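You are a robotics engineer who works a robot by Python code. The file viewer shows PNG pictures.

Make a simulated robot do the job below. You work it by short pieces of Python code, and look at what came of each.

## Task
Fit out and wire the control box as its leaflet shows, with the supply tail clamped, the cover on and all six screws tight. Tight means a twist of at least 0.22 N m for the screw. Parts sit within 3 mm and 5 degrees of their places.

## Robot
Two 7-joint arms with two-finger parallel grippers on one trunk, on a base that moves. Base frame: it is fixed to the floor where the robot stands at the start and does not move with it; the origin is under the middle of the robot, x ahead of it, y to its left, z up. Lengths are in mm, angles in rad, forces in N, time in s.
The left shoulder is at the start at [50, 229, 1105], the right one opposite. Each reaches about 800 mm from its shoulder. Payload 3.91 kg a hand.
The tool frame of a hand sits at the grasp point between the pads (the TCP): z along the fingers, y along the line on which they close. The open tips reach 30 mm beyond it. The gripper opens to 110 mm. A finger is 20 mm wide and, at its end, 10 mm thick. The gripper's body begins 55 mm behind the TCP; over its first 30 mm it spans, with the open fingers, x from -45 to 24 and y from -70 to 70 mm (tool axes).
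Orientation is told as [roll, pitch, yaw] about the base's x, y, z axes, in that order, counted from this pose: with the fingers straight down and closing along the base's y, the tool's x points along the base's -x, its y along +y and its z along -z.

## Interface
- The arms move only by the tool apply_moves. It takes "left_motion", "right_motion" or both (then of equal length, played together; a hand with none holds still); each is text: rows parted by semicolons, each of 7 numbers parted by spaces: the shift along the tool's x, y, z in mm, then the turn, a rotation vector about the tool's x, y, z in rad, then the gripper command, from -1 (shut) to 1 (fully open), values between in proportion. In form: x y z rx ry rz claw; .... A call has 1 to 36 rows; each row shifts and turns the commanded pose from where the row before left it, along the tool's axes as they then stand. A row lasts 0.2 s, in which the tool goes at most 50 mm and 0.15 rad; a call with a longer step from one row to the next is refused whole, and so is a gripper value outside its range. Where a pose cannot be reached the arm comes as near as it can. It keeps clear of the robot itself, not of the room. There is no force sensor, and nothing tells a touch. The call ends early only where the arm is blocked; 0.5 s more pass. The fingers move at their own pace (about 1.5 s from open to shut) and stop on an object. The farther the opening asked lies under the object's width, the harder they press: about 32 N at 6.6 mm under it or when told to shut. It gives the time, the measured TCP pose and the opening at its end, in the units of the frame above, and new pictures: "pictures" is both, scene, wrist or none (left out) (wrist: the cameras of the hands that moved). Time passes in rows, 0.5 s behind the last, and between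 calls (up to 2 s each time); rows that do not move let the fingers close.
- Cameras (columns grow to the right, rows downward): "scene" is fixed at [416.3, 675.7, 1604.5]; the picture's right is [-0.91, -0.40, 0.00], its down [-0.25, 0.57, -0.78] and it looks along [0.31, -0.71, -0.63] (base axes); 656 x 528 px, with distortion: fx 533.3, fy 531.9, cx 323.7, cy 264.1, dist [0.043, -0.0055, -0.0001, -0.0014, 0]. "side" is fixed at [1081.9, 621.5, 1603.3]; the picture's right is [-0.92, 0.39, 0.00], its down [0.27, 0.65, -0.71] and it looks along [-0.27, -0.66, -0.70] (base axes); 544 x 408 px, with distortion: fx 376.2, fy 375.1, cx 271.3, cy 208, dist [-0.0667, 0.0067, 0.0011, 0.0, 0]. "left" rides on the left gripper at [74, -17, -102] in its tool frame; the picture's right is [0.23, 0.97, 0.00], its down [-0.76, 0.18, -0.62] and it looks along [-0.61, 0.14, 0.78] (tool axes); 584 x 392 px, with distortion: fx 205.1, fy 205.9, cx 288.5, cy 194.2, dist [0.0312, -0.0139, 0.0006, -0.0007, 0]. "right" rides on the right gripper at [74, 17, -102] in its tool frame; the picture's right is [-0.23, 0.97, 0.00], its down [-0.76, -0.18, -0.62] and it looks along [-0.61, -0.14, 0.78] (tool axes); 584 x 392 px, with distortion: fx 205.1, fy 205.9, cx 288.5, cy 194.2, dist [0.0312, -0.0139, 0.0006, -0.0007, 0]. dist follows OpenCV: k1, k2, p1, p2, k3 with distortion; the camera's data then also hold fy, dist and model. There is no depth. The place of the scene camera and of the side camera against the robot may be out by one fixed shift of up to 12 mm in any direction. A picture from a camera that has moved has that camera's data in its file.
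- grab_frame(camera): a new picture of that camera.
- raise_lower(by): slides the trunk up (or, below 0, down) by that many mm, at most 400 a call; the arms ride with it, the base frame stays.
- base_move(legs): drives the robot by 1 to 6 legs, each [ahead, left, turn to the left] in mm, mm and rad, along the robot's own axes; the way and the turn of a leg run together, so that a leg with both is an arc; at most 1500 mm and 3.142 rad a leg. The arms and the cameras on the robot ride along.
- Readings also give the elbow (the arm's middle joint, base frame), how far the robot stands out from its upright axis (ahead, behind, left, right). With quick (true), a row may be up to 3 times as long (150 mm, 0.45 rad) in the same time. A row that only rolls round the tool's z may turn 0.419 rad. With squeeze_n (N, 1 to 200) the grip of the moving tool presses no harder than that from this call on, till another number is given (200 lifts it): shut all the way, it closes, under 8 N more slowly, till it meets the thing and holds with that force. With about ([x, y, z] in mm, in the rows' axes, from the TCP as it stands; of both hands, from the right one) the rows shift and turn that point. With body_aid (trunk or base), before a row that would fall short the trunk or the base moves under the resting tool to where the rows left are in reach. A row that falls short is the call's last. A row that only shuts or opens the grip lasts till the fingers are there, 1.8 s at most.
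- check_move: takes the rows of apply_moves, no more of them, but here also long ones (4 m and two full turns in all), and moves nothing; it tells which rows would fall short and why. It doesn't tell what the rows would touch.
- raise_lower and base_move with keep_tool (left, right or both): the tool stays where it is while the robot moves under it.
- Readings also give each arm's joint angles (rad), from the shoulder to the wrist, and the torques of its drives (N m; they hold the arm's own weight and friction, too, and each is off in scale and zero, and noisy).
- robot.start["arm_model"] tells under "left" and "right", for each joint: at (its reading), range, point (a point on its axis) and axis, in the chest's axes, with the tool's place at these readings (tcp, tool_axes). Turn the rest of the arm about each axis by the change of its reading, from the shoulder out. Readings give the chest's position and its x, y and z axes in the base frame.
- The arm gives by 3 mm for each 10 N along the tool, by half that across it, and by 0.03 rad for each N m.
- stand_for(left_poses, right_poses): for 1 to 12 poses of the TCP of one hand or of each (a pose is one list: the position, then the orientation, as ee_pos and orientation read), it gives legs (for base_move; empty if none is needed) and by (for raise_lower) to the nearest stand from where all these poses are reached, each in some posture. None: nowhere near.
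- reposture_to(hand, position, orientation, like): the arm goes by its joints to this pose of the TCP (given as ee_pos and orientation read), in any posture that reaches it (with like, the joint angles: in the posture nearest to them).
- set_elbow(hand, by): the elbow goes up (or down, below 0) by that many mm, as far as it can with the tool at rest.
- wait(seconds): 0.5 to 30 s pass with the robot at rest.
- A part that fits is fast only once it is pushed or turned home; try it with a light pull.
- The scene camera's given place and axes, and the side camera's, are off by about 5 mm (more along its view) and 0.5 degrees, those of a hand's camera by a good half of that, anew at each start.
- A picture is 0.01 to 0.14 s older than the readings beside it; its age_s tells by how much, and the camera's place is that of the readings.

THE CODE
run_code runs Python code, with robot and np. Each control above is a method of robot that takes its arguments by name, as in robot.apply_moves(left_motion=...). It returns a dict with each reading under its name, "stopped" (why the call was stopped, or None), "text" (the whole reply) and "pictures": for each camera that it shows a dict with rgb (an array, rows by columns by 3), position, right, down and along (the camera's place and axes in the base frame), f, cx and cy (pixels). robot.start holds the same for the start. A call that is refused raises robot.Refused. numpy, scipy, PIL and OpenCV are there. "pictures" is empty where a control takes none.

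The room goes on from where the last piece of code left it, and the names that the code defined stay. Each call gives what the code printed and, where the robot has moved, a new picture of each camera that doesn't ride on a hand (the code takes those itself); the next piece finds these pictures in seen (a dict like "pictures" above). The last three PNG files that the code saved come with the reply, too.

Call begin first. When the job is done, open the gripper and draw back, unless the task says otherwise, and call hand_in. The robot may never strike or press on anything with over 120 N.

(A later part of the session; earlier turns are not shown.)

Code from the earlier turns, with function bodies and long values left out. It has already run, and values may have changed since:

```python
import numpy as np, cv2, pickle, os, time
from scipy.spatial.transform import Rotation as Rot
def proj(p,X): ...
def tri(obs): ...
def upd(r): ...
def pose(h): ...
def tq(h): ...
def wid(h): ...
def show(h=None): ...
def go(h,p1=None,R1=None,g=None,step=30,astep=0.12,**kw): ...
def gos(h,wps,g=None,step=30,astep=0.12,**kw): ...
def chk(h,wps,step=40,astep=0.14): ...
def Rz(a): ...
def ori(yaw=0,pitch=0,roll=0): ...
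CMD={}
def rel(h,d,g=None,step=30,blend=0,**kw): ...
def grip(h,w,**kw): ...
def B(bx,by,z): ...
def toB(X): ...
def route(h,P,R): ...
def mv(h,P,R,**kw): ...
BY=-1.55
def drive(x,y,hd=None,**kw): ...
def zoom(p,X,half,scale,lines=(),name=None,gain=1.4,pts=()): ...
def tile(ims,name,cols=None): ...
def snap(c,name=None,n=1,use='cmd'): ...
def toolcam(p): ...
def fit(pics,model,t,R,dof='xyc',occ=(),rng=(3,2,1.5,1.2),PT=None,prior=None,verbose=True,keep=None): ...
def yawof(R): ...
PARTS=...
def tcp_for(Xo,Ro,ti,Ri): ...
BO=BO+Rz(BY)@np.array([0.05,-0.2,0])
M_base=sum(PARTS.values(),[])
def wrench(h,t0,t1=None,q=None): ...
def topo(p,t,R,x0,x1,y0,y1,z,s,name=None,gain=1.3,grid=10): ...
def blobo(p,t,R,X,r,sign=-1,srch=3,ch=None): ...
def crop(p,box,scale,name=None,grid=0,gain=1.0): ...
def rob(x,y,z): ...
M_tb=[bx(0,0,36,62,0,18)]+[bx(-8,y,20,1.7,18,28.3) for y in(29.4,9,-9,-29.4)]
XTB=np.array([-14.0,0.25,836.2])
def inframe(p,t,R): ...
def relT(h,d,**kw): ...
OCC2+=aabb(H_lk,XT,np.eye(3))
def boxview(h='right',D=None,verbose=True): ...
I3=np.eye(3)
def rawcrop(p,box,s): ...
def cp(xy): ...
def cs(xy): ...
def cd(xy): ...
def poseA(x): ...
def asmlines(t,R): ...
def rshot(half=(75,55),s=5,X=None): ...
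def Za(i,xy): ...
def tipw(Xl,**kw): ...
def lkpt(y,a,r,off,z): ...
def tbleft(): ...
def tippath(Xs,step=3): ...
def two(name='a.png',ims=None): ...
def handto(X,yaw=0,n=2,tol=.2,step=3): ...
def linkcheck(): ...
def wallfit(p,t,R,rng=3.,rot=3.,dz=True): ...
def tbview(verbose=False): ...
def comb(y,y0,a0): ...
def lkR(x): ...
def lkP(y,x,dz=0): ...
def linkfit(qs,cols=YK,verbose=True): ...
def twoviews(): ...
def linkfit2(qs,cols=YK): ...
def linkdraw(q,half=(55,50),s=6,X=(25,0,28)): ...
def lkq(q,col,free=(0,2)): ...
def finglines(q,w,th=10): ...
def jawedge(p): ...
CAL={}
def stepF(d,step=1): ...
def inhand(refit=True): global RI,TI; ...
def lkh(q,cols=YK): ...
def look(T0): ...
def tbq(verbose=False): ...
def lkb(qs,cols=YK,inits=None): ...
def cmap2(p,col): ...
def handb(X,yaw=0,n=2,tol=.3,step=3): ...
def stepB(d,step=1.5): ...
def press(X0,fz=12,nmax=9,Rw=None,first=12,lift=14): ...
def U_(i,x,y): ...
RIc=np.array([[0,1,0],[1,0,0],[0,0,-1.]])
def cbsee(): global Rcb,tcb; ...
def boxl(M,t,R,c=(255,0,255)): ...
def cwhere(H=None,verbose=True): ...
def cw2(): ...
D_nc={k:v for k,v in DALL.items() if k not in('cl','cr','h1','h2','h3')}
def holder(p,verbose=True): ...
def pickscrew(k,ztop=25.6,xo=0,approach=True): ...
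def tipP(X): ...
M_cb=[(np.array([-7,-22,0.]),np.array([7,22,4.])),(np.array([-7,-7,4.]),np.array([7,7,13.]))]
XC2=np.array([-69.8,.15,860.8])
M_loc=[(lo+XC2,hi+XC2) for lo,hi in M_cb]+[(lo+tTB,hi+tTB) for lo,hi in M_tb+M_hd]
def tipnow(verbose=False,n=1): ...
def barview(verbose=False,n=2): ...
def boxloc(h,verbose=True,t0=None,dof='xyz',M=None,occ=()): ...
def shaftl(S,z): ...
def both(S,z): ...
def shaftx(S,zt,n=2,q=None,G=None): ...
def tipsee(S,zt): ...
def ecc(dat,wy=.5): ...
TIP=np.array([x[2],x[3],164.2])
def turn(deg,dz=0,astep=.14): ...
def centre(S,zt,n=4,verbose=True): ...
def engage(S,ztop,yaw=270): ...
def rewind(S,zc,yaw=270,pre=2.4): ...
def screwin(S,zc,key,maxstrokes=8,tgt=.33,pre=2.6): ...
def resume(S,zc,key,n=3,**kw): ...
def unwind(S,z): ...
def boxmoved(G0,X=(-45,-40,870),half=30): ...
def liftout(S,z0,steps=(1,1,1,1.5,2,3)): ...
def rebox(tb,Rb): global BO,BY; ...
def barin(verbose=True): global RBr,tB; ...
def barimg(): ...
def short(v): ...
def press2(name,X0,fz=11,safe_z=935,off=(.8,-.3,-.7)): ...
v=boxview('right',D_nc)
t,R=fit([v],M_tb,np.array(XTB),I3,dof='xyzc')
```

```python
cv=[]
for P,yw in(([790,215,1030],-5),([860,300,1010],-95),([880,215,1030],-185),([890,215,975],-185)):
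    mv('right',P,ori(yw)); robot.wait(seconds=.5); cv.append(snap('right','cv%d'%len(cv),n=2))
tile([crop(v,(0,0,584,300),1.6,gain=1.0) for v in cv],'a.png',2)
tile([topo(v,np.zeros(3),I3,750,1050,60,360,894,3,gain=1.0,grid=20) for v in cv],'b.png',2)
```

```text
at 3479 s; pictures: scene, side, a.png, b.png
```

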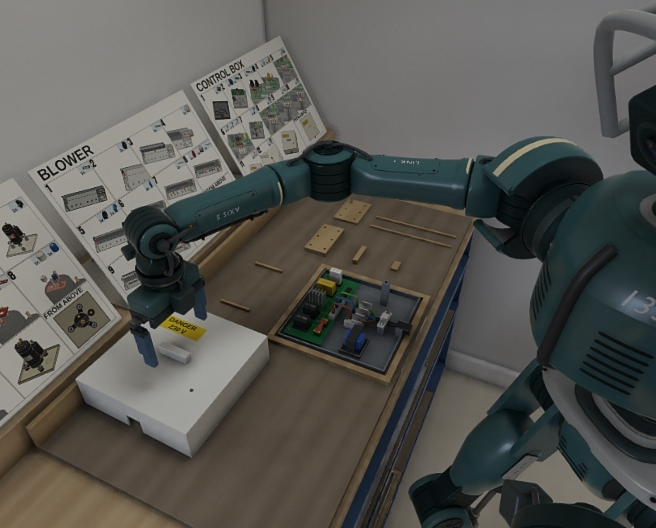

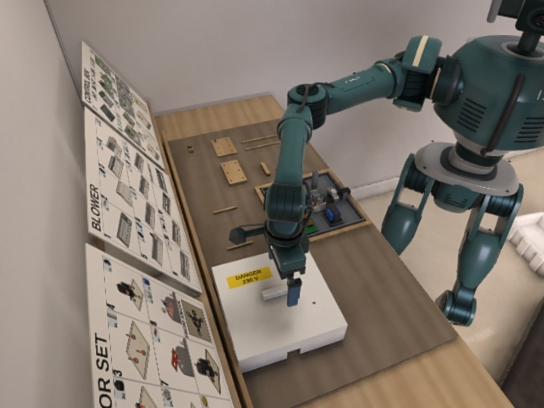

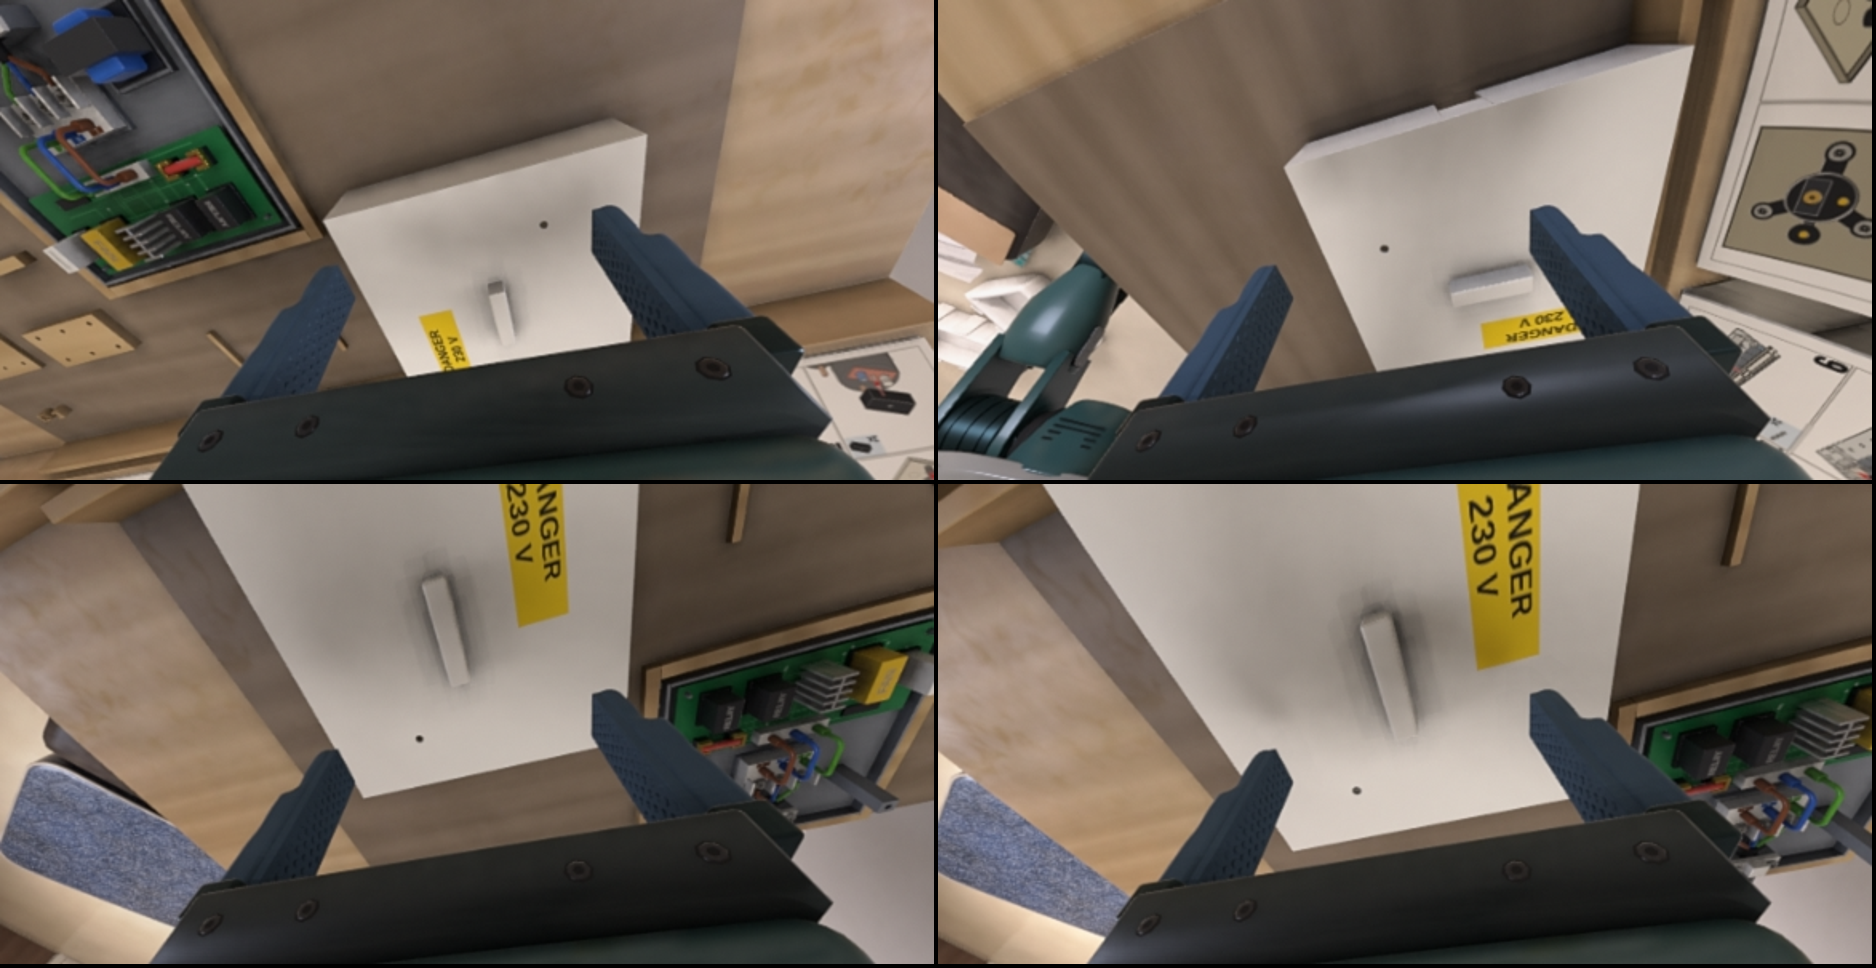

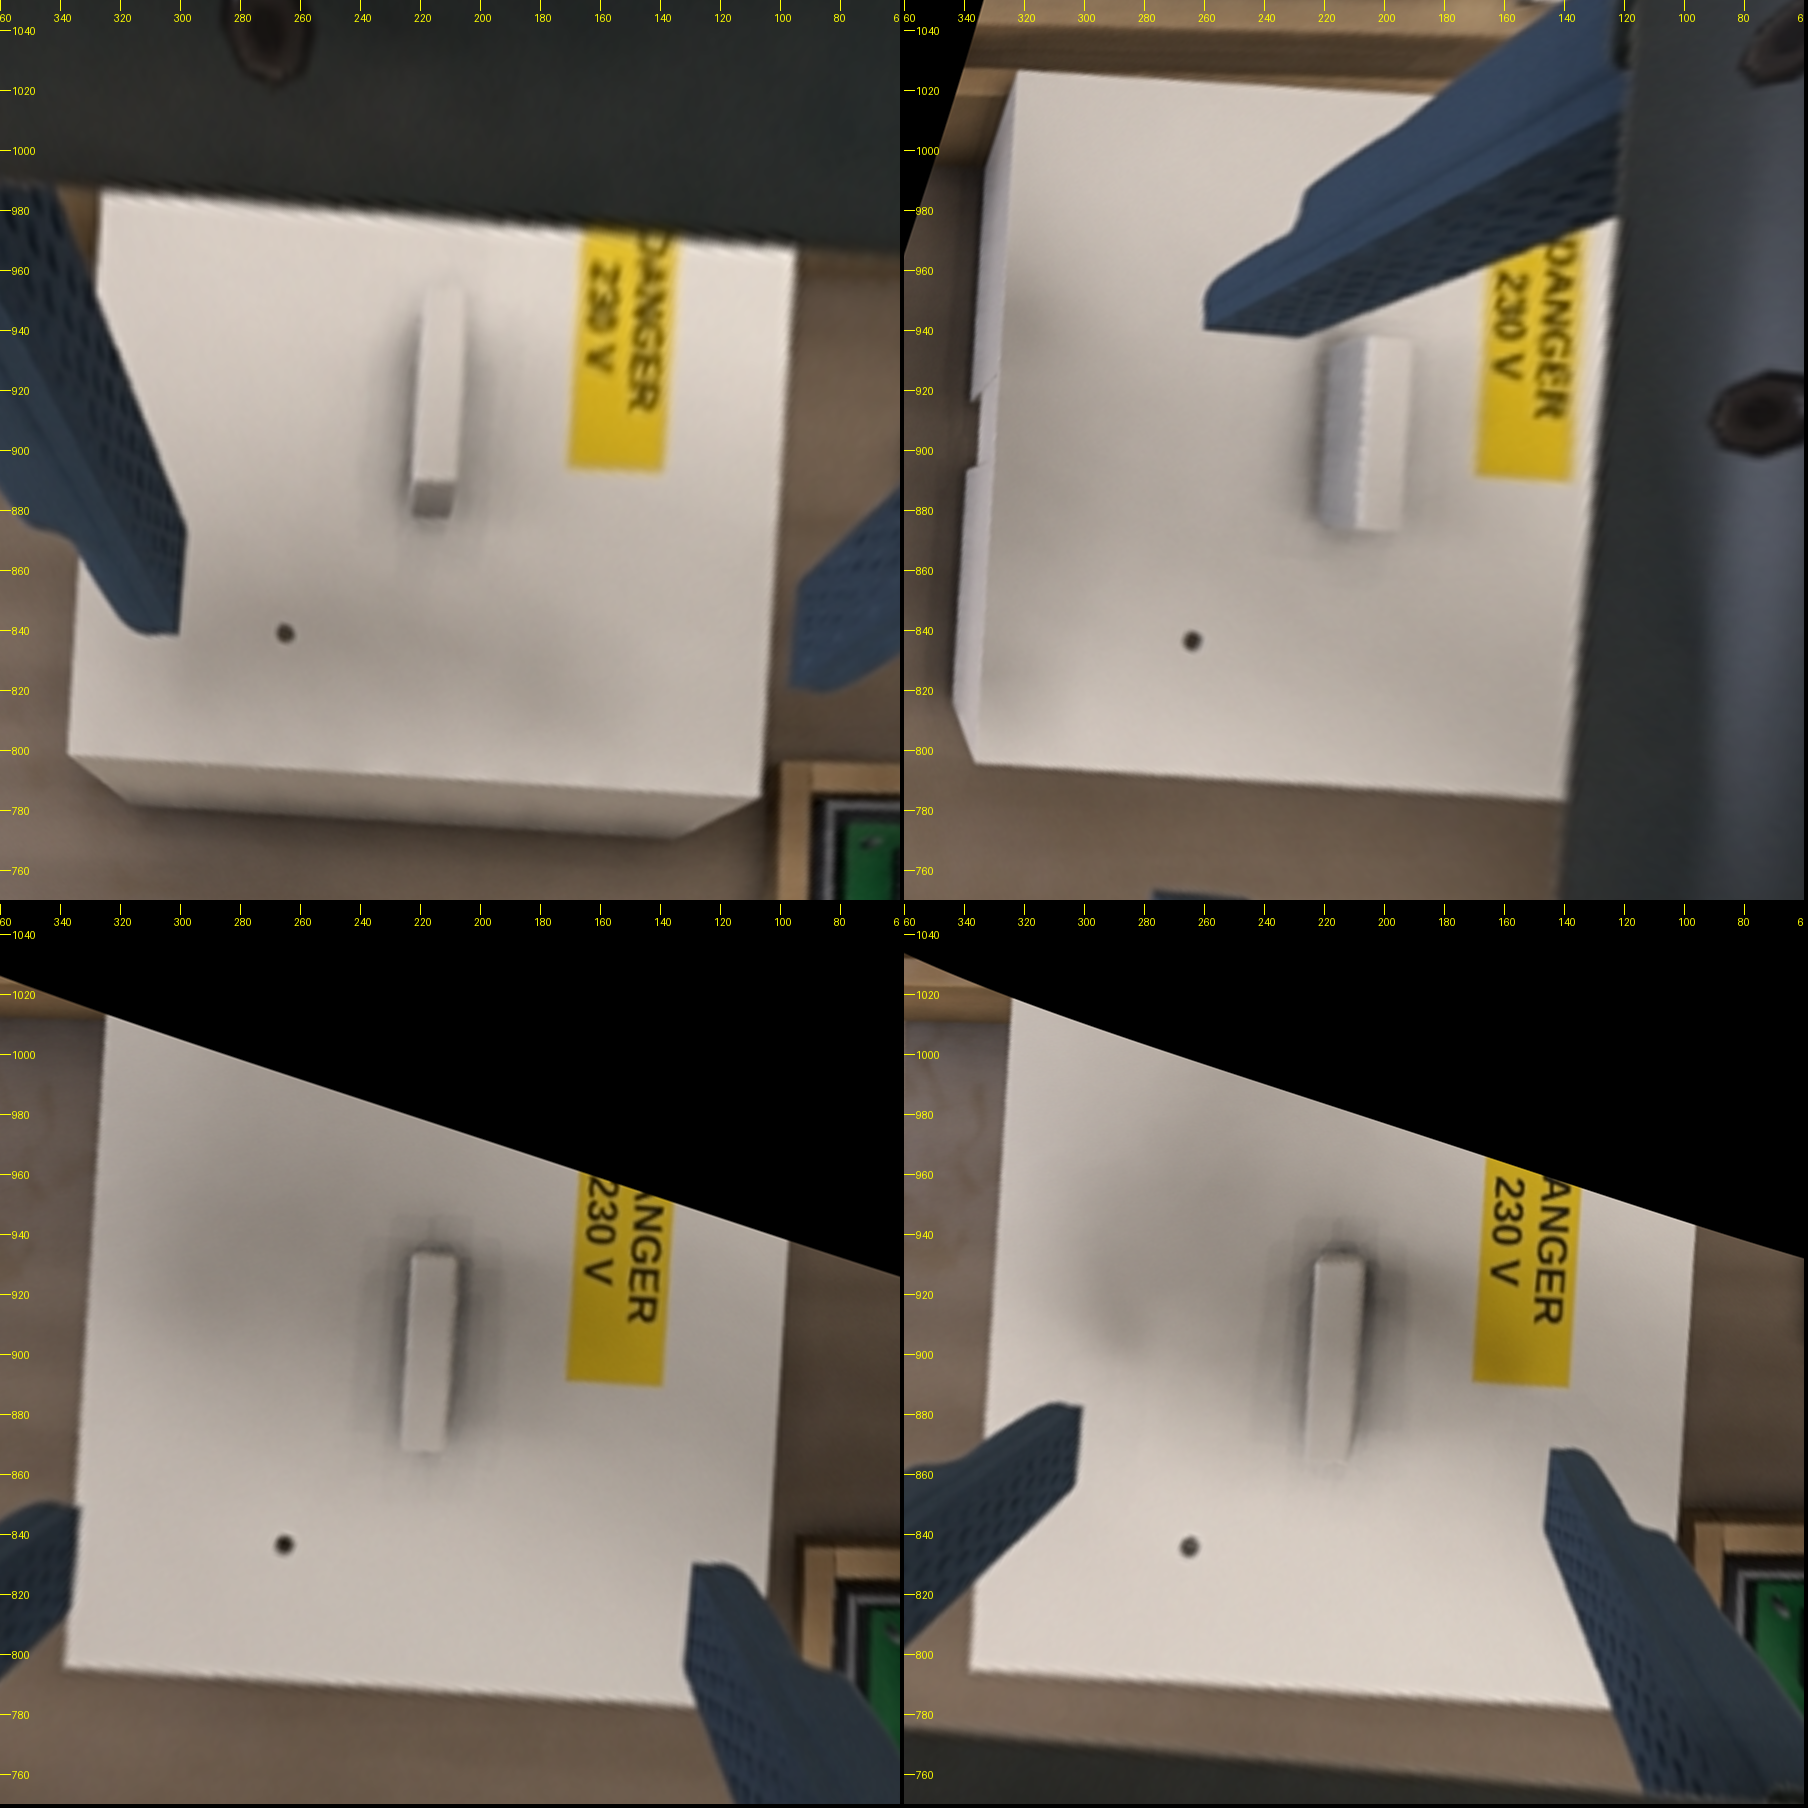

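```python
def T_(i,px,py):
    x=1050-(py-(904 if i>1 else 0))/3; y=360-(px-(904 if i%2 else 0))/3; return (cv[i],proj(cv[i],np.array([x,y,894.]))[0])
def TT(i,px,py): 
    # tiles are 900 px plus a 4 px gap across; rows abut
    x=1050-(py-(904 if i>1 else 0))/3; y=360-(px-(904 if i%2 else 0))/3; return (cv[i],proj(cv[i],np.array([x,y,894.]))[0])
F_={'hole':[T_(0,285,633),T_(1,1192,641),T_(2,284,1545),T_(3,1189,1547)],
'top corner':[T_(0,67,753),T_(1,975,763),T_(2,64,1667),T_(3,970,1670)],
'bot corner':[T_(0,131,802),T_(1,953,703)],
'handle top a':[T_(0,413,480),T_(1,1358,529),T_(2,401,1451)],
'handle top b':[T_(0,455,482),T_(1,1401,531),T_(2,445,1453)],
'handle top c':[T_(1,1367,336),T_(2,412,1253),T_(3,1316,1259)],
'handle top d':[T_(1,1412,338),T_(2,457,1256),T_(3,1364,1262)]}
for k,o in F_.items():
    r=tri(o); print(k,np.round(r[0],1),r[1])
```

```text
hole [837.3 264.6 896.3] [0.47, 0.54, 0.1, 0.48]
top corner [797.4 336.4 897.1] [0.57, 0.73, 0.29, 0.63]
bot corner [797.8 336.3 834.9] [0.6, 0.55]
handle top a [874.8 223.6 914.8] [0.27, 0.31, 0.3]
handle top b [874.2 210.5 914.7] [0.43, 0.31, 0.59]
handle top c [934.2 219.8 912.3] [0.87, 0.98, 0.42]
handle top d [933.4 205.7 912.1] [0.58, 1.01, 0.72]
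at 3479 s; pictures: none, as the robot has not moved
```

```python
M_cv=[(np.array([-114.4,-114.4,0.]),np.array([114.4,114.4,64.])),(np.array([-7,-30,64.]),np.array([7,30,82.]))]
tcv,Rcv=fit(cv,M_cv,np.array([904.2,215,832.5]),Rz(-93.6),dof='xyzc'); print(yawof(Rcv))
for v in cv:
    t,R=fit([v],M_cv,tcv,Rcv,dof='xyzc'); o=blobo(v,t,R,np.array([-45,-70,64.]),2.9,-1,3,None); print('  yaw %.2f'%yawof(R),'hole px err',(o[0]-proj(v,t+R@[-45,-70,64.])[0]).round(2))
TIv=np.array([0,.25,95.5]); grip('right',32)
P,R=tcp_for(tcv,Rcv,TIv,RIc); print(P,yawof(R@ori(0).T))
go('right',P+[0,0,24],R,step=10)
def cvsee(dof='xyzc'):
    global tcv,Rcv
    p=snap('right',n=2); tcv,Rcv=fit([p],M_cv,tcv,Rcv,dof=dof,verbose=False); t=p['Rt'].T@(tcv-p['tcp']); R=p['Rt'].T@Rcv
    print('cover in tool',t.round(2),'rot',np.degrees(Rot.from_matrix(R@RIc.T).as_rotvec()).round(2)); return p,t,R
p,t,R_=cvsee(); relT('right',[t[0]-TIv[0],t[1]-TIv[1],16],step=4); p,t,R_=cvsee()
im=zoom(p,tcv+[0,0,70],(190,110),4,lines=boxl(M_cv,tcv,Rcv),name='a.png',gain=1.0)
```

```text
fit t [904.3  215.15 832.94] n 1658 / 3129 res 0.32
-93.48591721159457
fit t [904.47 215.13 833.19] n 683 / 910 res 0.17
  yaw -93.58 hole px err [ 0.03 -0.19]
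fit t [903.72 215.71 832.85] n 601 / 970 res 0.24
  yaw -93.50 hole px err [ 0.14 -0.35]
fit t [904.49 215.01 833.39] n 482 / 632 res 0.18
  yaw -93.62 hole px err [-0.   -0.42]
fit t [904.15 214.45 832.85] n 455 / 619 res 0.19
  yaw -93.55 hole px err [-0.16 -0.18]
[904.31398216 215.40247801 928.43633413] 176.51408278840546
cover in tool [ -0.38   0.69 118.93] rot [ 0.04 -0.01 -0.03]
cover in tool [  0.89   0.17 103.81] rot [ 0.04 -0.01 -0.03]
at 3483 s; pictures: scene, side, a.png
```

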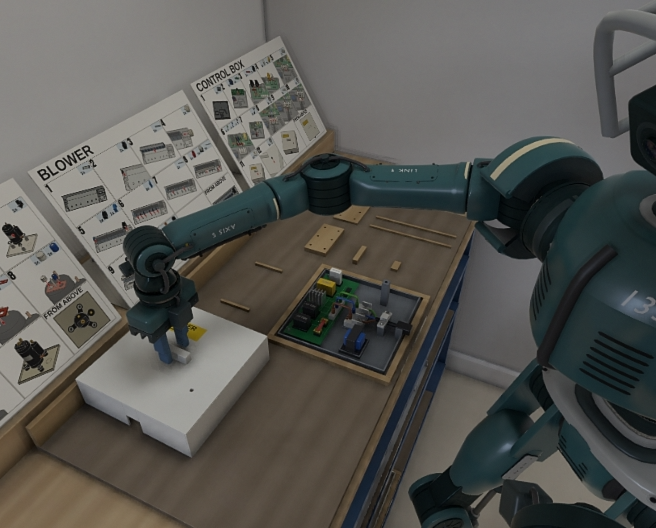

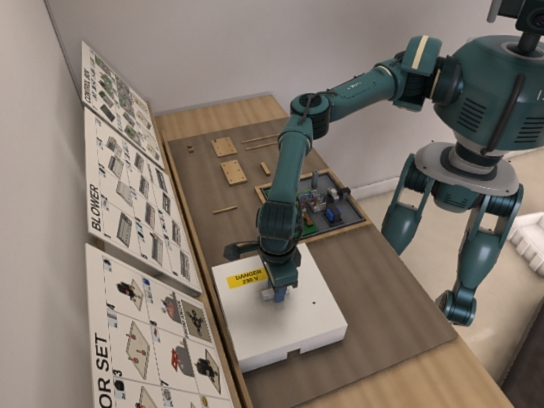

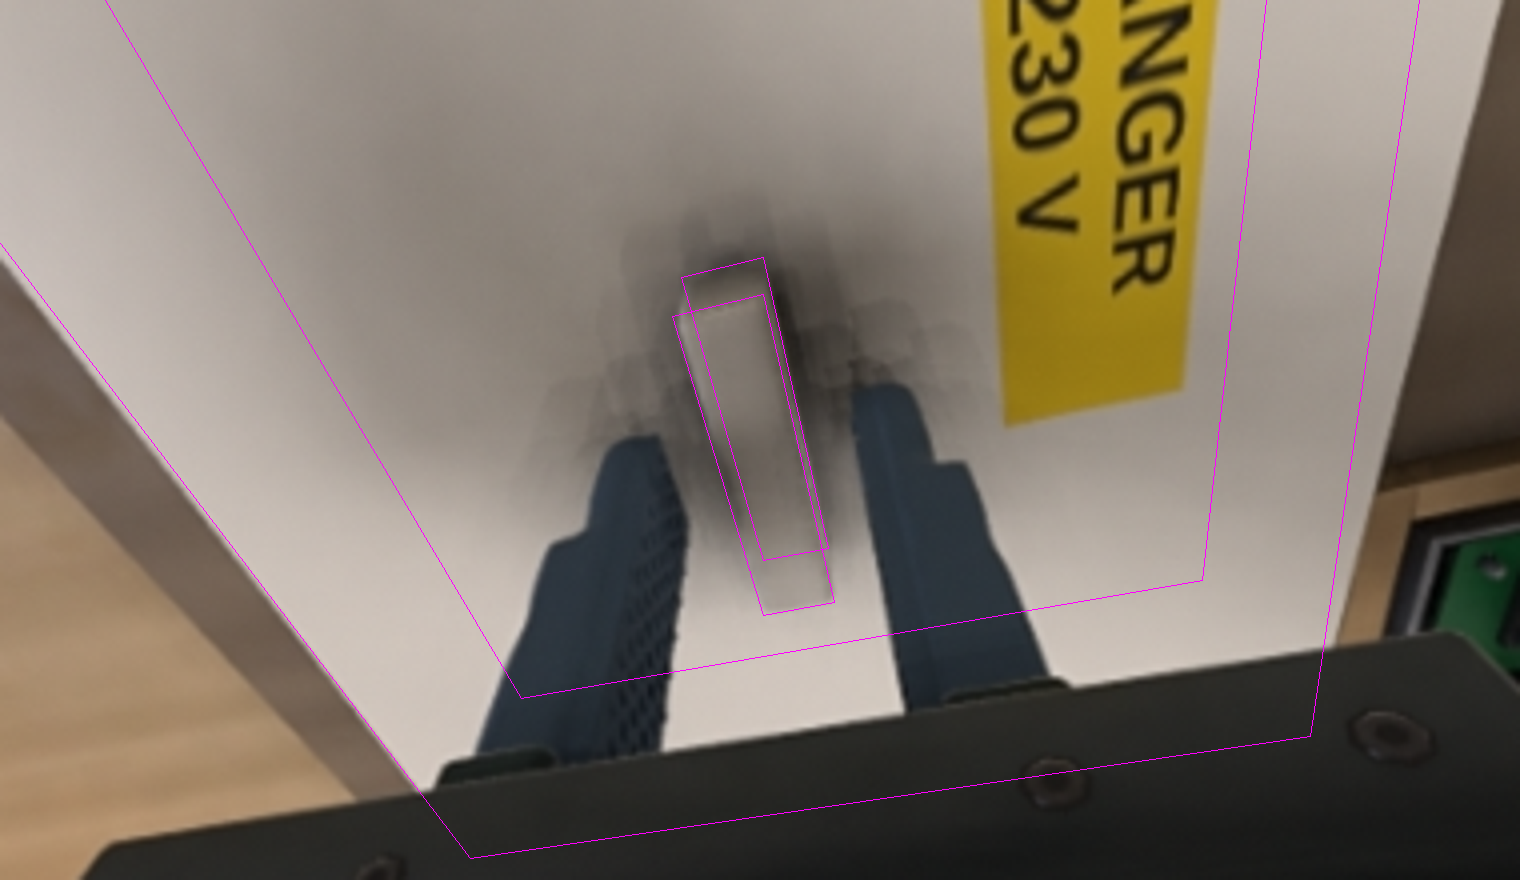

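```python
relT('right',[(t[0]-TIv[0])*.7,t[1]-TIv[1],t[2]-TIv[2]],step=2); p,t,R_=cvsee()
T0=tq('right'); grip('right',0,squeeze_n=200); robot.wait(seconds=.6); print(wid('right')); pg,tg,Rg_=cvsee()
rel('right',[0,0,6],step=1.5); print(wrench('right',T0)[0].round(1)); rel('right',[0,0,34],step=5); upd(robot.wait(seconds=1)); print(wrench('right',T0),wid('right'))
p=snap('right',n=2); pt=toolcam(p); tv,Rv_=fit([pt],M_cv,tg,Rg_,dof='xyzabc'); print(tv.round(2),np.degrees(Rot.from_matrix(Rv_@RIc.T).as_rotvec()).round(2))
d=np.clip(128+3*(p['rgb'].astype(float)/p['rgb'].mean()-pg['rgb'].astype(float)/pg['rgb'].mean())*100,0,255).astype(np.uint8)
tile([crop(pg,(100,0,500,240),2.4),crop(p,(100,0,500,240),2.4)],'a.png',2)
```

```text
cover in tool [-0.12  0.45 95.51] rot [ 0.06 -0.03 -0.07]
13.7
cover in tool [-0.44  0.03 95.04] rot [ 0.06 -0.01  0.37]
[-0.9 -2.   3.3]
(array([-0.90330524, -0.11796085,  3.99899274]), array([-0.02463415, -0.15859802, -0.04904835])) 13.6
fit t [-0.79  0.24 95.11] n 298 / 380 res 0.18
[-0.79  0.24 95.11] [ 0.31 -0.14  0.24]
at 3491 s; pictures: scene, side, a.png
```

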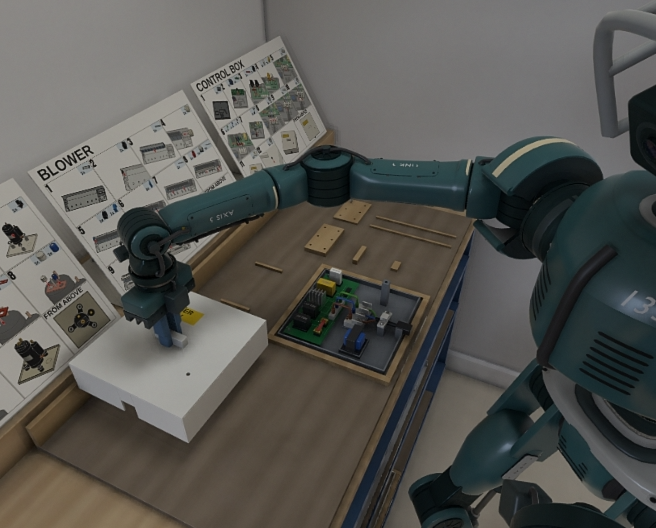

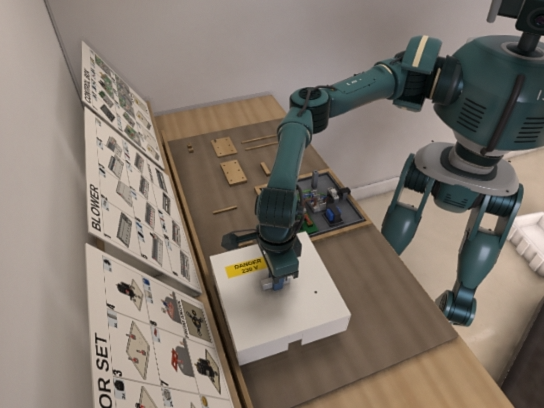

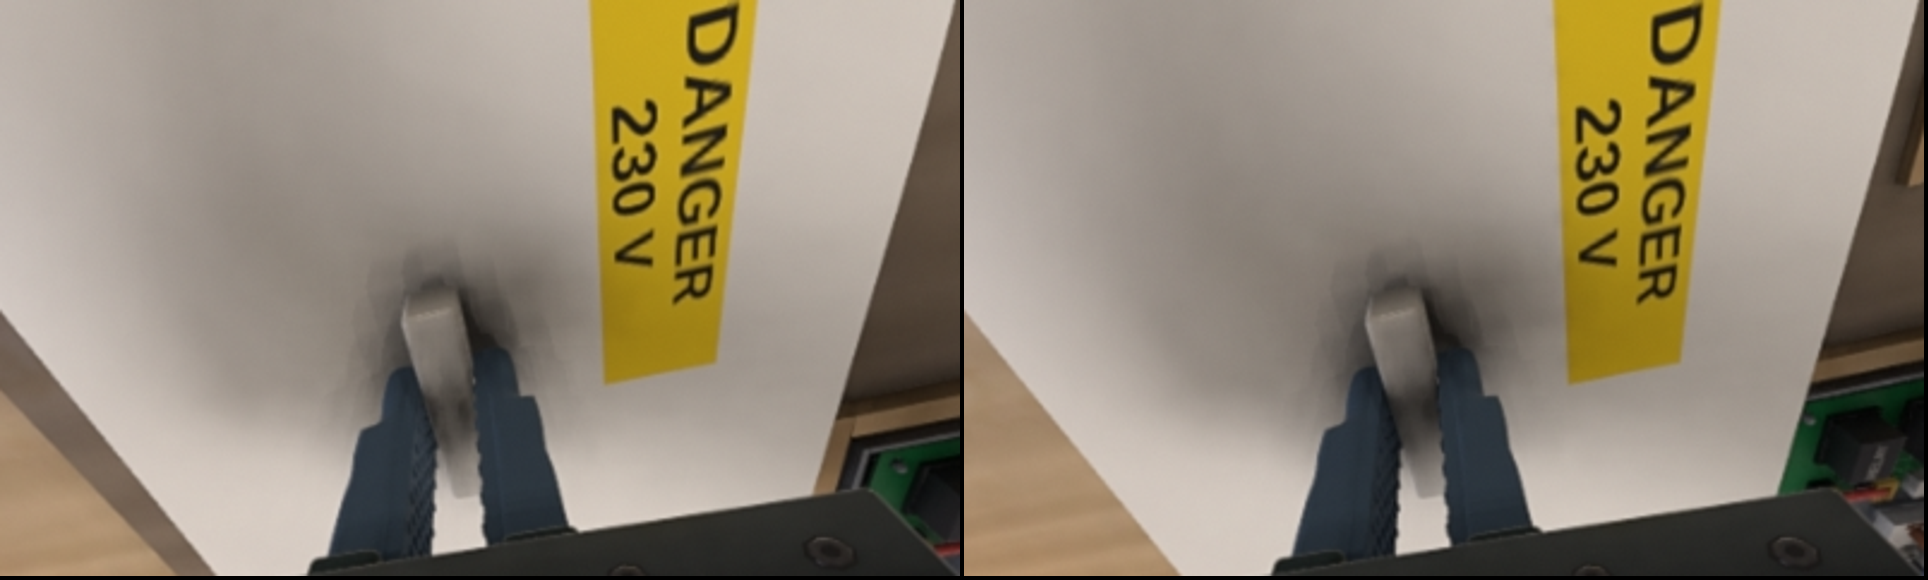

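```python
PG=p
go('right',[880,212,1045],step=12); go('right',[740,230,1045],step=15)
print(rob(500,-10,1045))
mv('right',rob(500,-40,1045),ori(-91.55+28),step=15,astep=.07)
drive(226,-70,14); show()
p=snap('right',n=2); pt=toolcam(p); tv,Rv_=fit([pt],M_cv,tv,Rv_,dof='xyzabc'); print(tv.round(2),np.degrees(Rot.from_matrix(Rv_@RIc.T).as_rotvec()).round(2))
tile([crop(p,(0,0,584,300),2.5)],'a.png')
```

```text
[ 610.826  384.81  1045.   ]
left [567.9, 310.5, 1159.1] [0.004, 0.0, 1.033] w 31.3 q [2.15, 1.02, -1.8, 1.8, -1.21, 1.77, -1.57] elb [306.5, 447.1, 1282.2]
right [720.5, 9.8, 1045.5] [0.001, 0.002, -1.583] w 13.6 q [1.6, 0.3, -1.47, 1.43, -1.56, 1.68, -0.18] elb [643.3, -276.9, 1201.9]
t 3504.3 base [222.3, -69.0, 0.241] chest [228.8, -70.2, 1188.5] out [558.0, 295.0, 549.0, 365.0]
fit t [-0.69  0.26 95.12] n 282 / 389 res 0.22
[-0.69  0.26 95.12] [ 0.3  -0.08  0.15]
at 3504 s; pictures: scene, side, a.png
```

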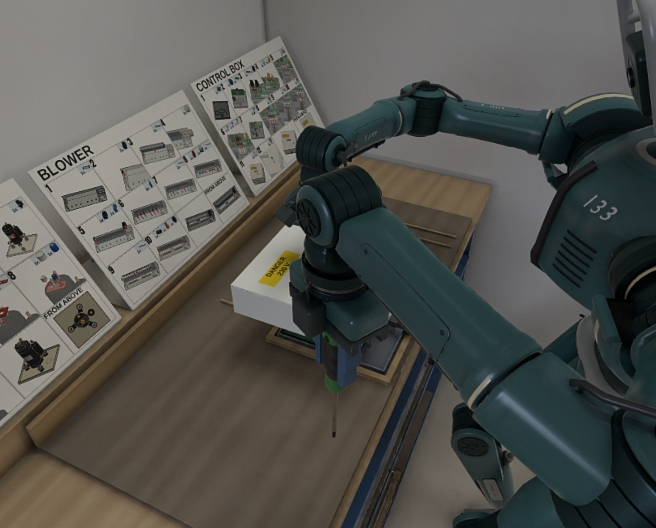

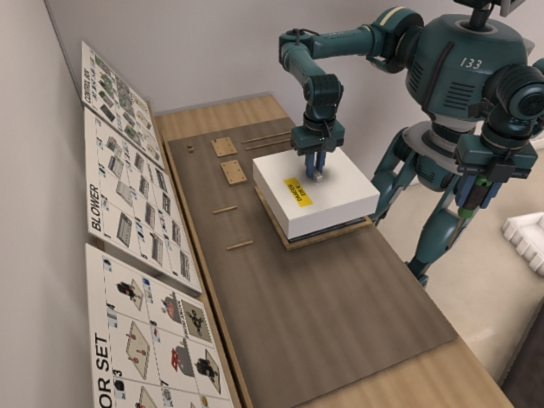

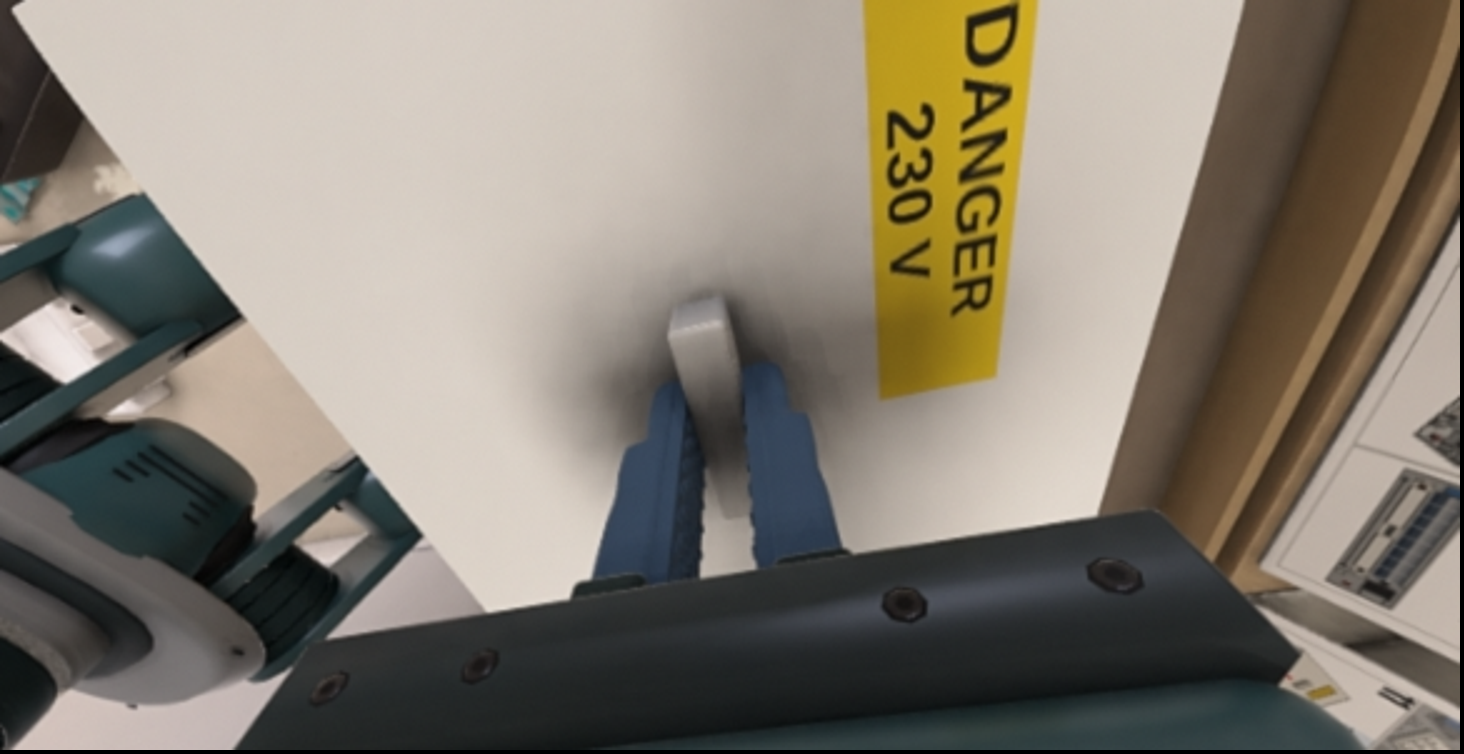

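```python
mv('left',[335,500,1150],ori(80),step=25)
mv('right',[740,-330,1045],CMD['right'][1],step=15); robot.wait(seconds=.5)
FX={c:snap(c,'fx_'+c,n=6) for c in('scene','side')}
Mbox=PARTS['rim']+PARTS['post']+PARTS['crL']+PARTS['crR']
ims=[zoom(FX[c],B(0,0,850),(95,75) if c=='scene' else (72,57),8 if c=='scene' else 10,lines=boxl(Mbox,B(0,0,0),Rz(BY))) for c in FX]
ims[0].save('a.png'); ims[1].save('b.png'); print(list(PARTS)); print([(lo.round(1).tolist(),hi.round(1).tolist()) for lo,hi in M_base][:14])
```

```text
NOT REACHABLE left hand would fall short: row 5, 6, 7, 8 (row 5: joint 1, 6 at its end (1 is at the shoulder); short by 9.0 mm and 0.017 rad; another posture of the arm reaches the last pose; with body_aid the robot looks for a place from which the rows are in reach)
['trf', 'tbf', 'cpL', 'cpR', 'post', 'rim', 'crL', 'crR']
[([-15.7, 45.1, 835.5], [-13.1, 94.9, 844.0]), ([-56.7, 45.1, 835.5], [-54.1, 94.9, 844.0]), ([-54.3, 92.3, 835.5], [-15.5, 94.9, 844.0]), ([-54.3, 45.1, 835.5], [-15.5, 47.7, 844.0]), ([4.3, -33.8, 835.5], [6.8, 33.8, 842.1]), ([-34.8, -33.8, 835.5], [-32.2, 33.8, 842.1]), ([-32.4, 31.2, 835.5], [4.4, 33.8, 842.1]), ([-32.4, -33.8, 835.5], [4.4, -31.2, 842.1]), ([-77.0, 8.0, 835.5], [-63.0, 22.0, 860.6]), ([-77.0, -22.0, 835.5], [-63.0, -8.0, 860.6]), ([-51.8, -77.0, 835.5], [-38.2, -63.4, 897.4]), ([107.8, -110.8, 835.5], [110.8, 110.8, 848.5]), ([-110.8, -110.8, 835.5], [-107.8, 110.8, 848.5]), ([-108.0, 107.8, 835.5], [108.0, 110.8, 848.5])]
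at 3510 s; pictures: scene, side, a.png, b.png
```

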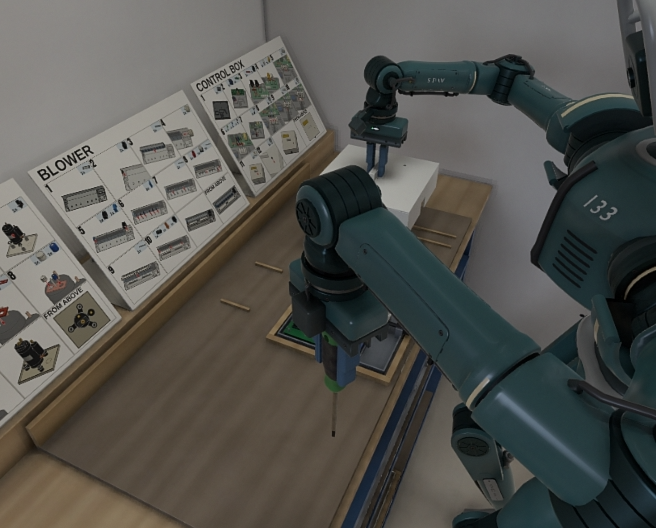

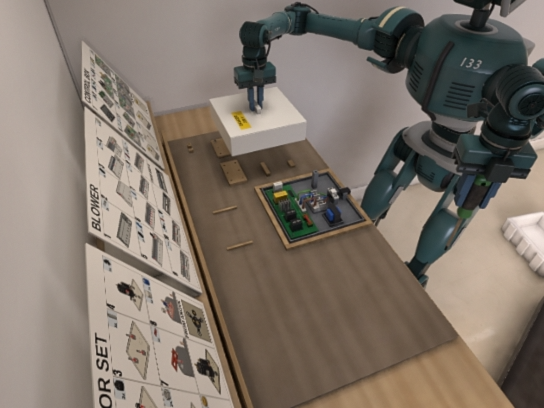

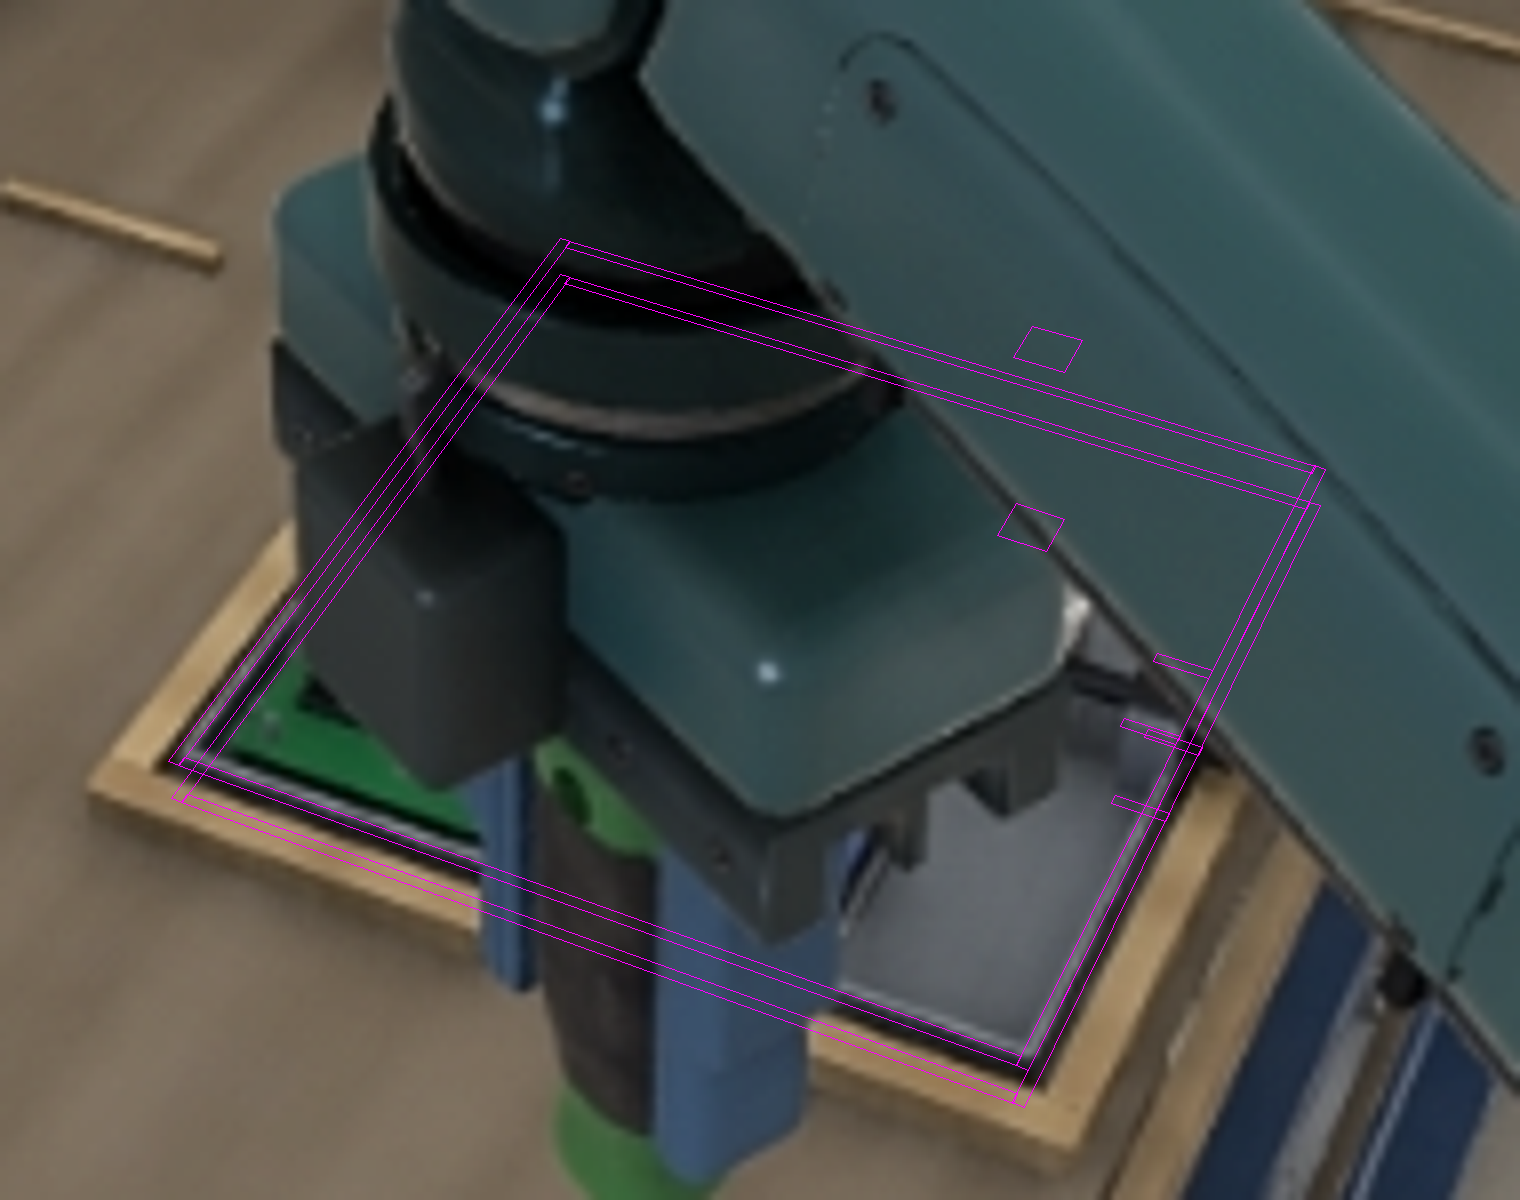

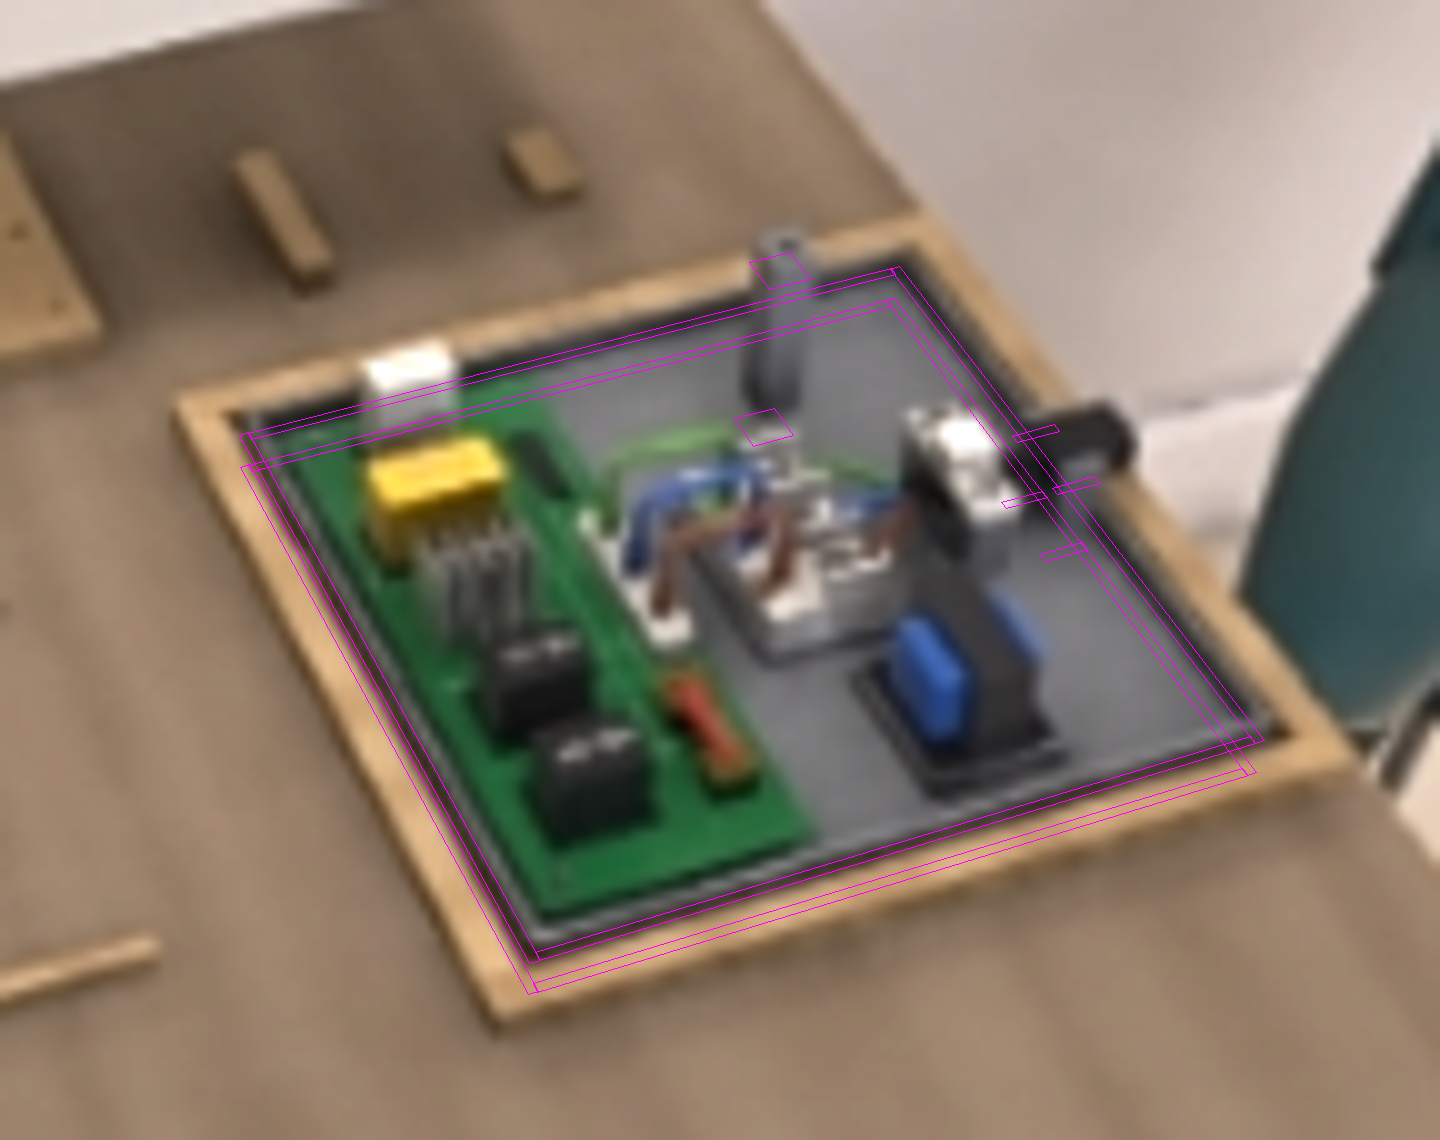

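```python
zt_=Rz(BY)@np.array([-np.sin(np.radians(4)),-np.cos(np.radians(4)),0]); xt_=np.array([0,0,1.]); RLW=np.stack([xt_,np.cross(zt_,xt_),zt_],1)
PLW=B(-165,290,992)-RLW@CAL['left'][0]; print(PLW, toB(PLW+RLW@TIP))
wp=route('left',PLW+[0,40,110],RLW); print(len(wp)); print(chk('left',wp+[(PLW+[0,40,0],RLW),(PLW,RLW)]))
```

```text
[494.93750577 139.04824966 919.24272907] [-202.72854974   23.20821893  919.93265517]
1
every row is in reach
at 3510 s; pictures: scene, side
```

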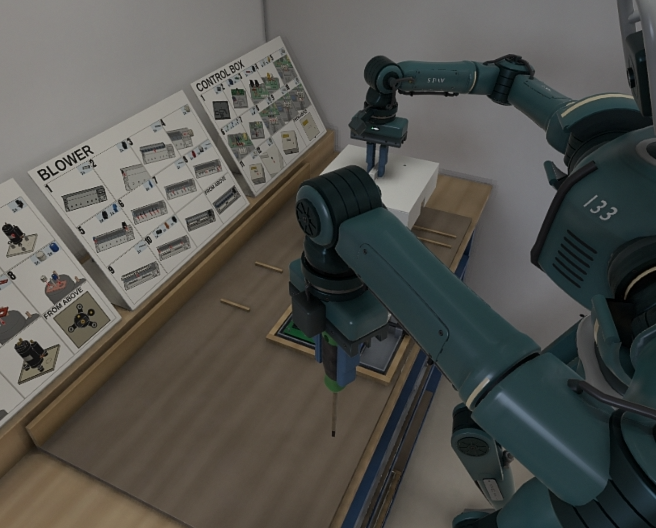

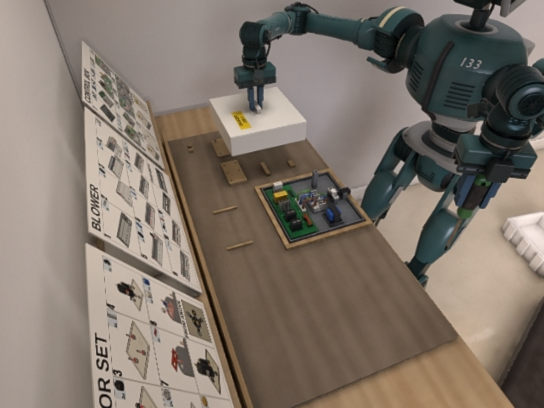

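```python
mv('left',PLW+[0,40,110],RLW,step=20); go('left',PLW+[0,40,0],RLW,step=12); go('left',PLW,RLW,step=8); robot.wait(seconds=.5)
M_trf=[(lo+.8,hi-.8) for lo,hi in OCC2[:3]]
M_in=PARTS['rim']+PARTS['post']+PARTS['crL']+PARTS['crR']+M_trf+[(lo+XC2,hi+XC2) for lo,hi in M_cb]+M_loc[2:]+[(np.array([-124.5,-10,849.]),np.array([-96.5,10,862.3]))]
pl=snap('left',n=4); tL,RL_=fit([pl],M_in,B(0,0,0),Rz(BY),dof='xyzc'); print(tL-B(0,0,0),yawof(RL_))
ql=inframe(pl,tL,RL_); print(ql['position'])
im=zoom(ql,(-40,40,850),(150,95),6,lines=boxl(M_in,np.zeros(3),I3),name='a.png',gain=1.2)
```

```text
fit t [679.99 -51.95  -0.9 ] n 1083 / 3348 res 0.44
[ 0.5907304   0.95553663 -0.89843371] -1.2180045479195702
[-163.80551897  290.12171803  993.1152767 ]
at 3518 s; pictures: scene, side, a.png
```

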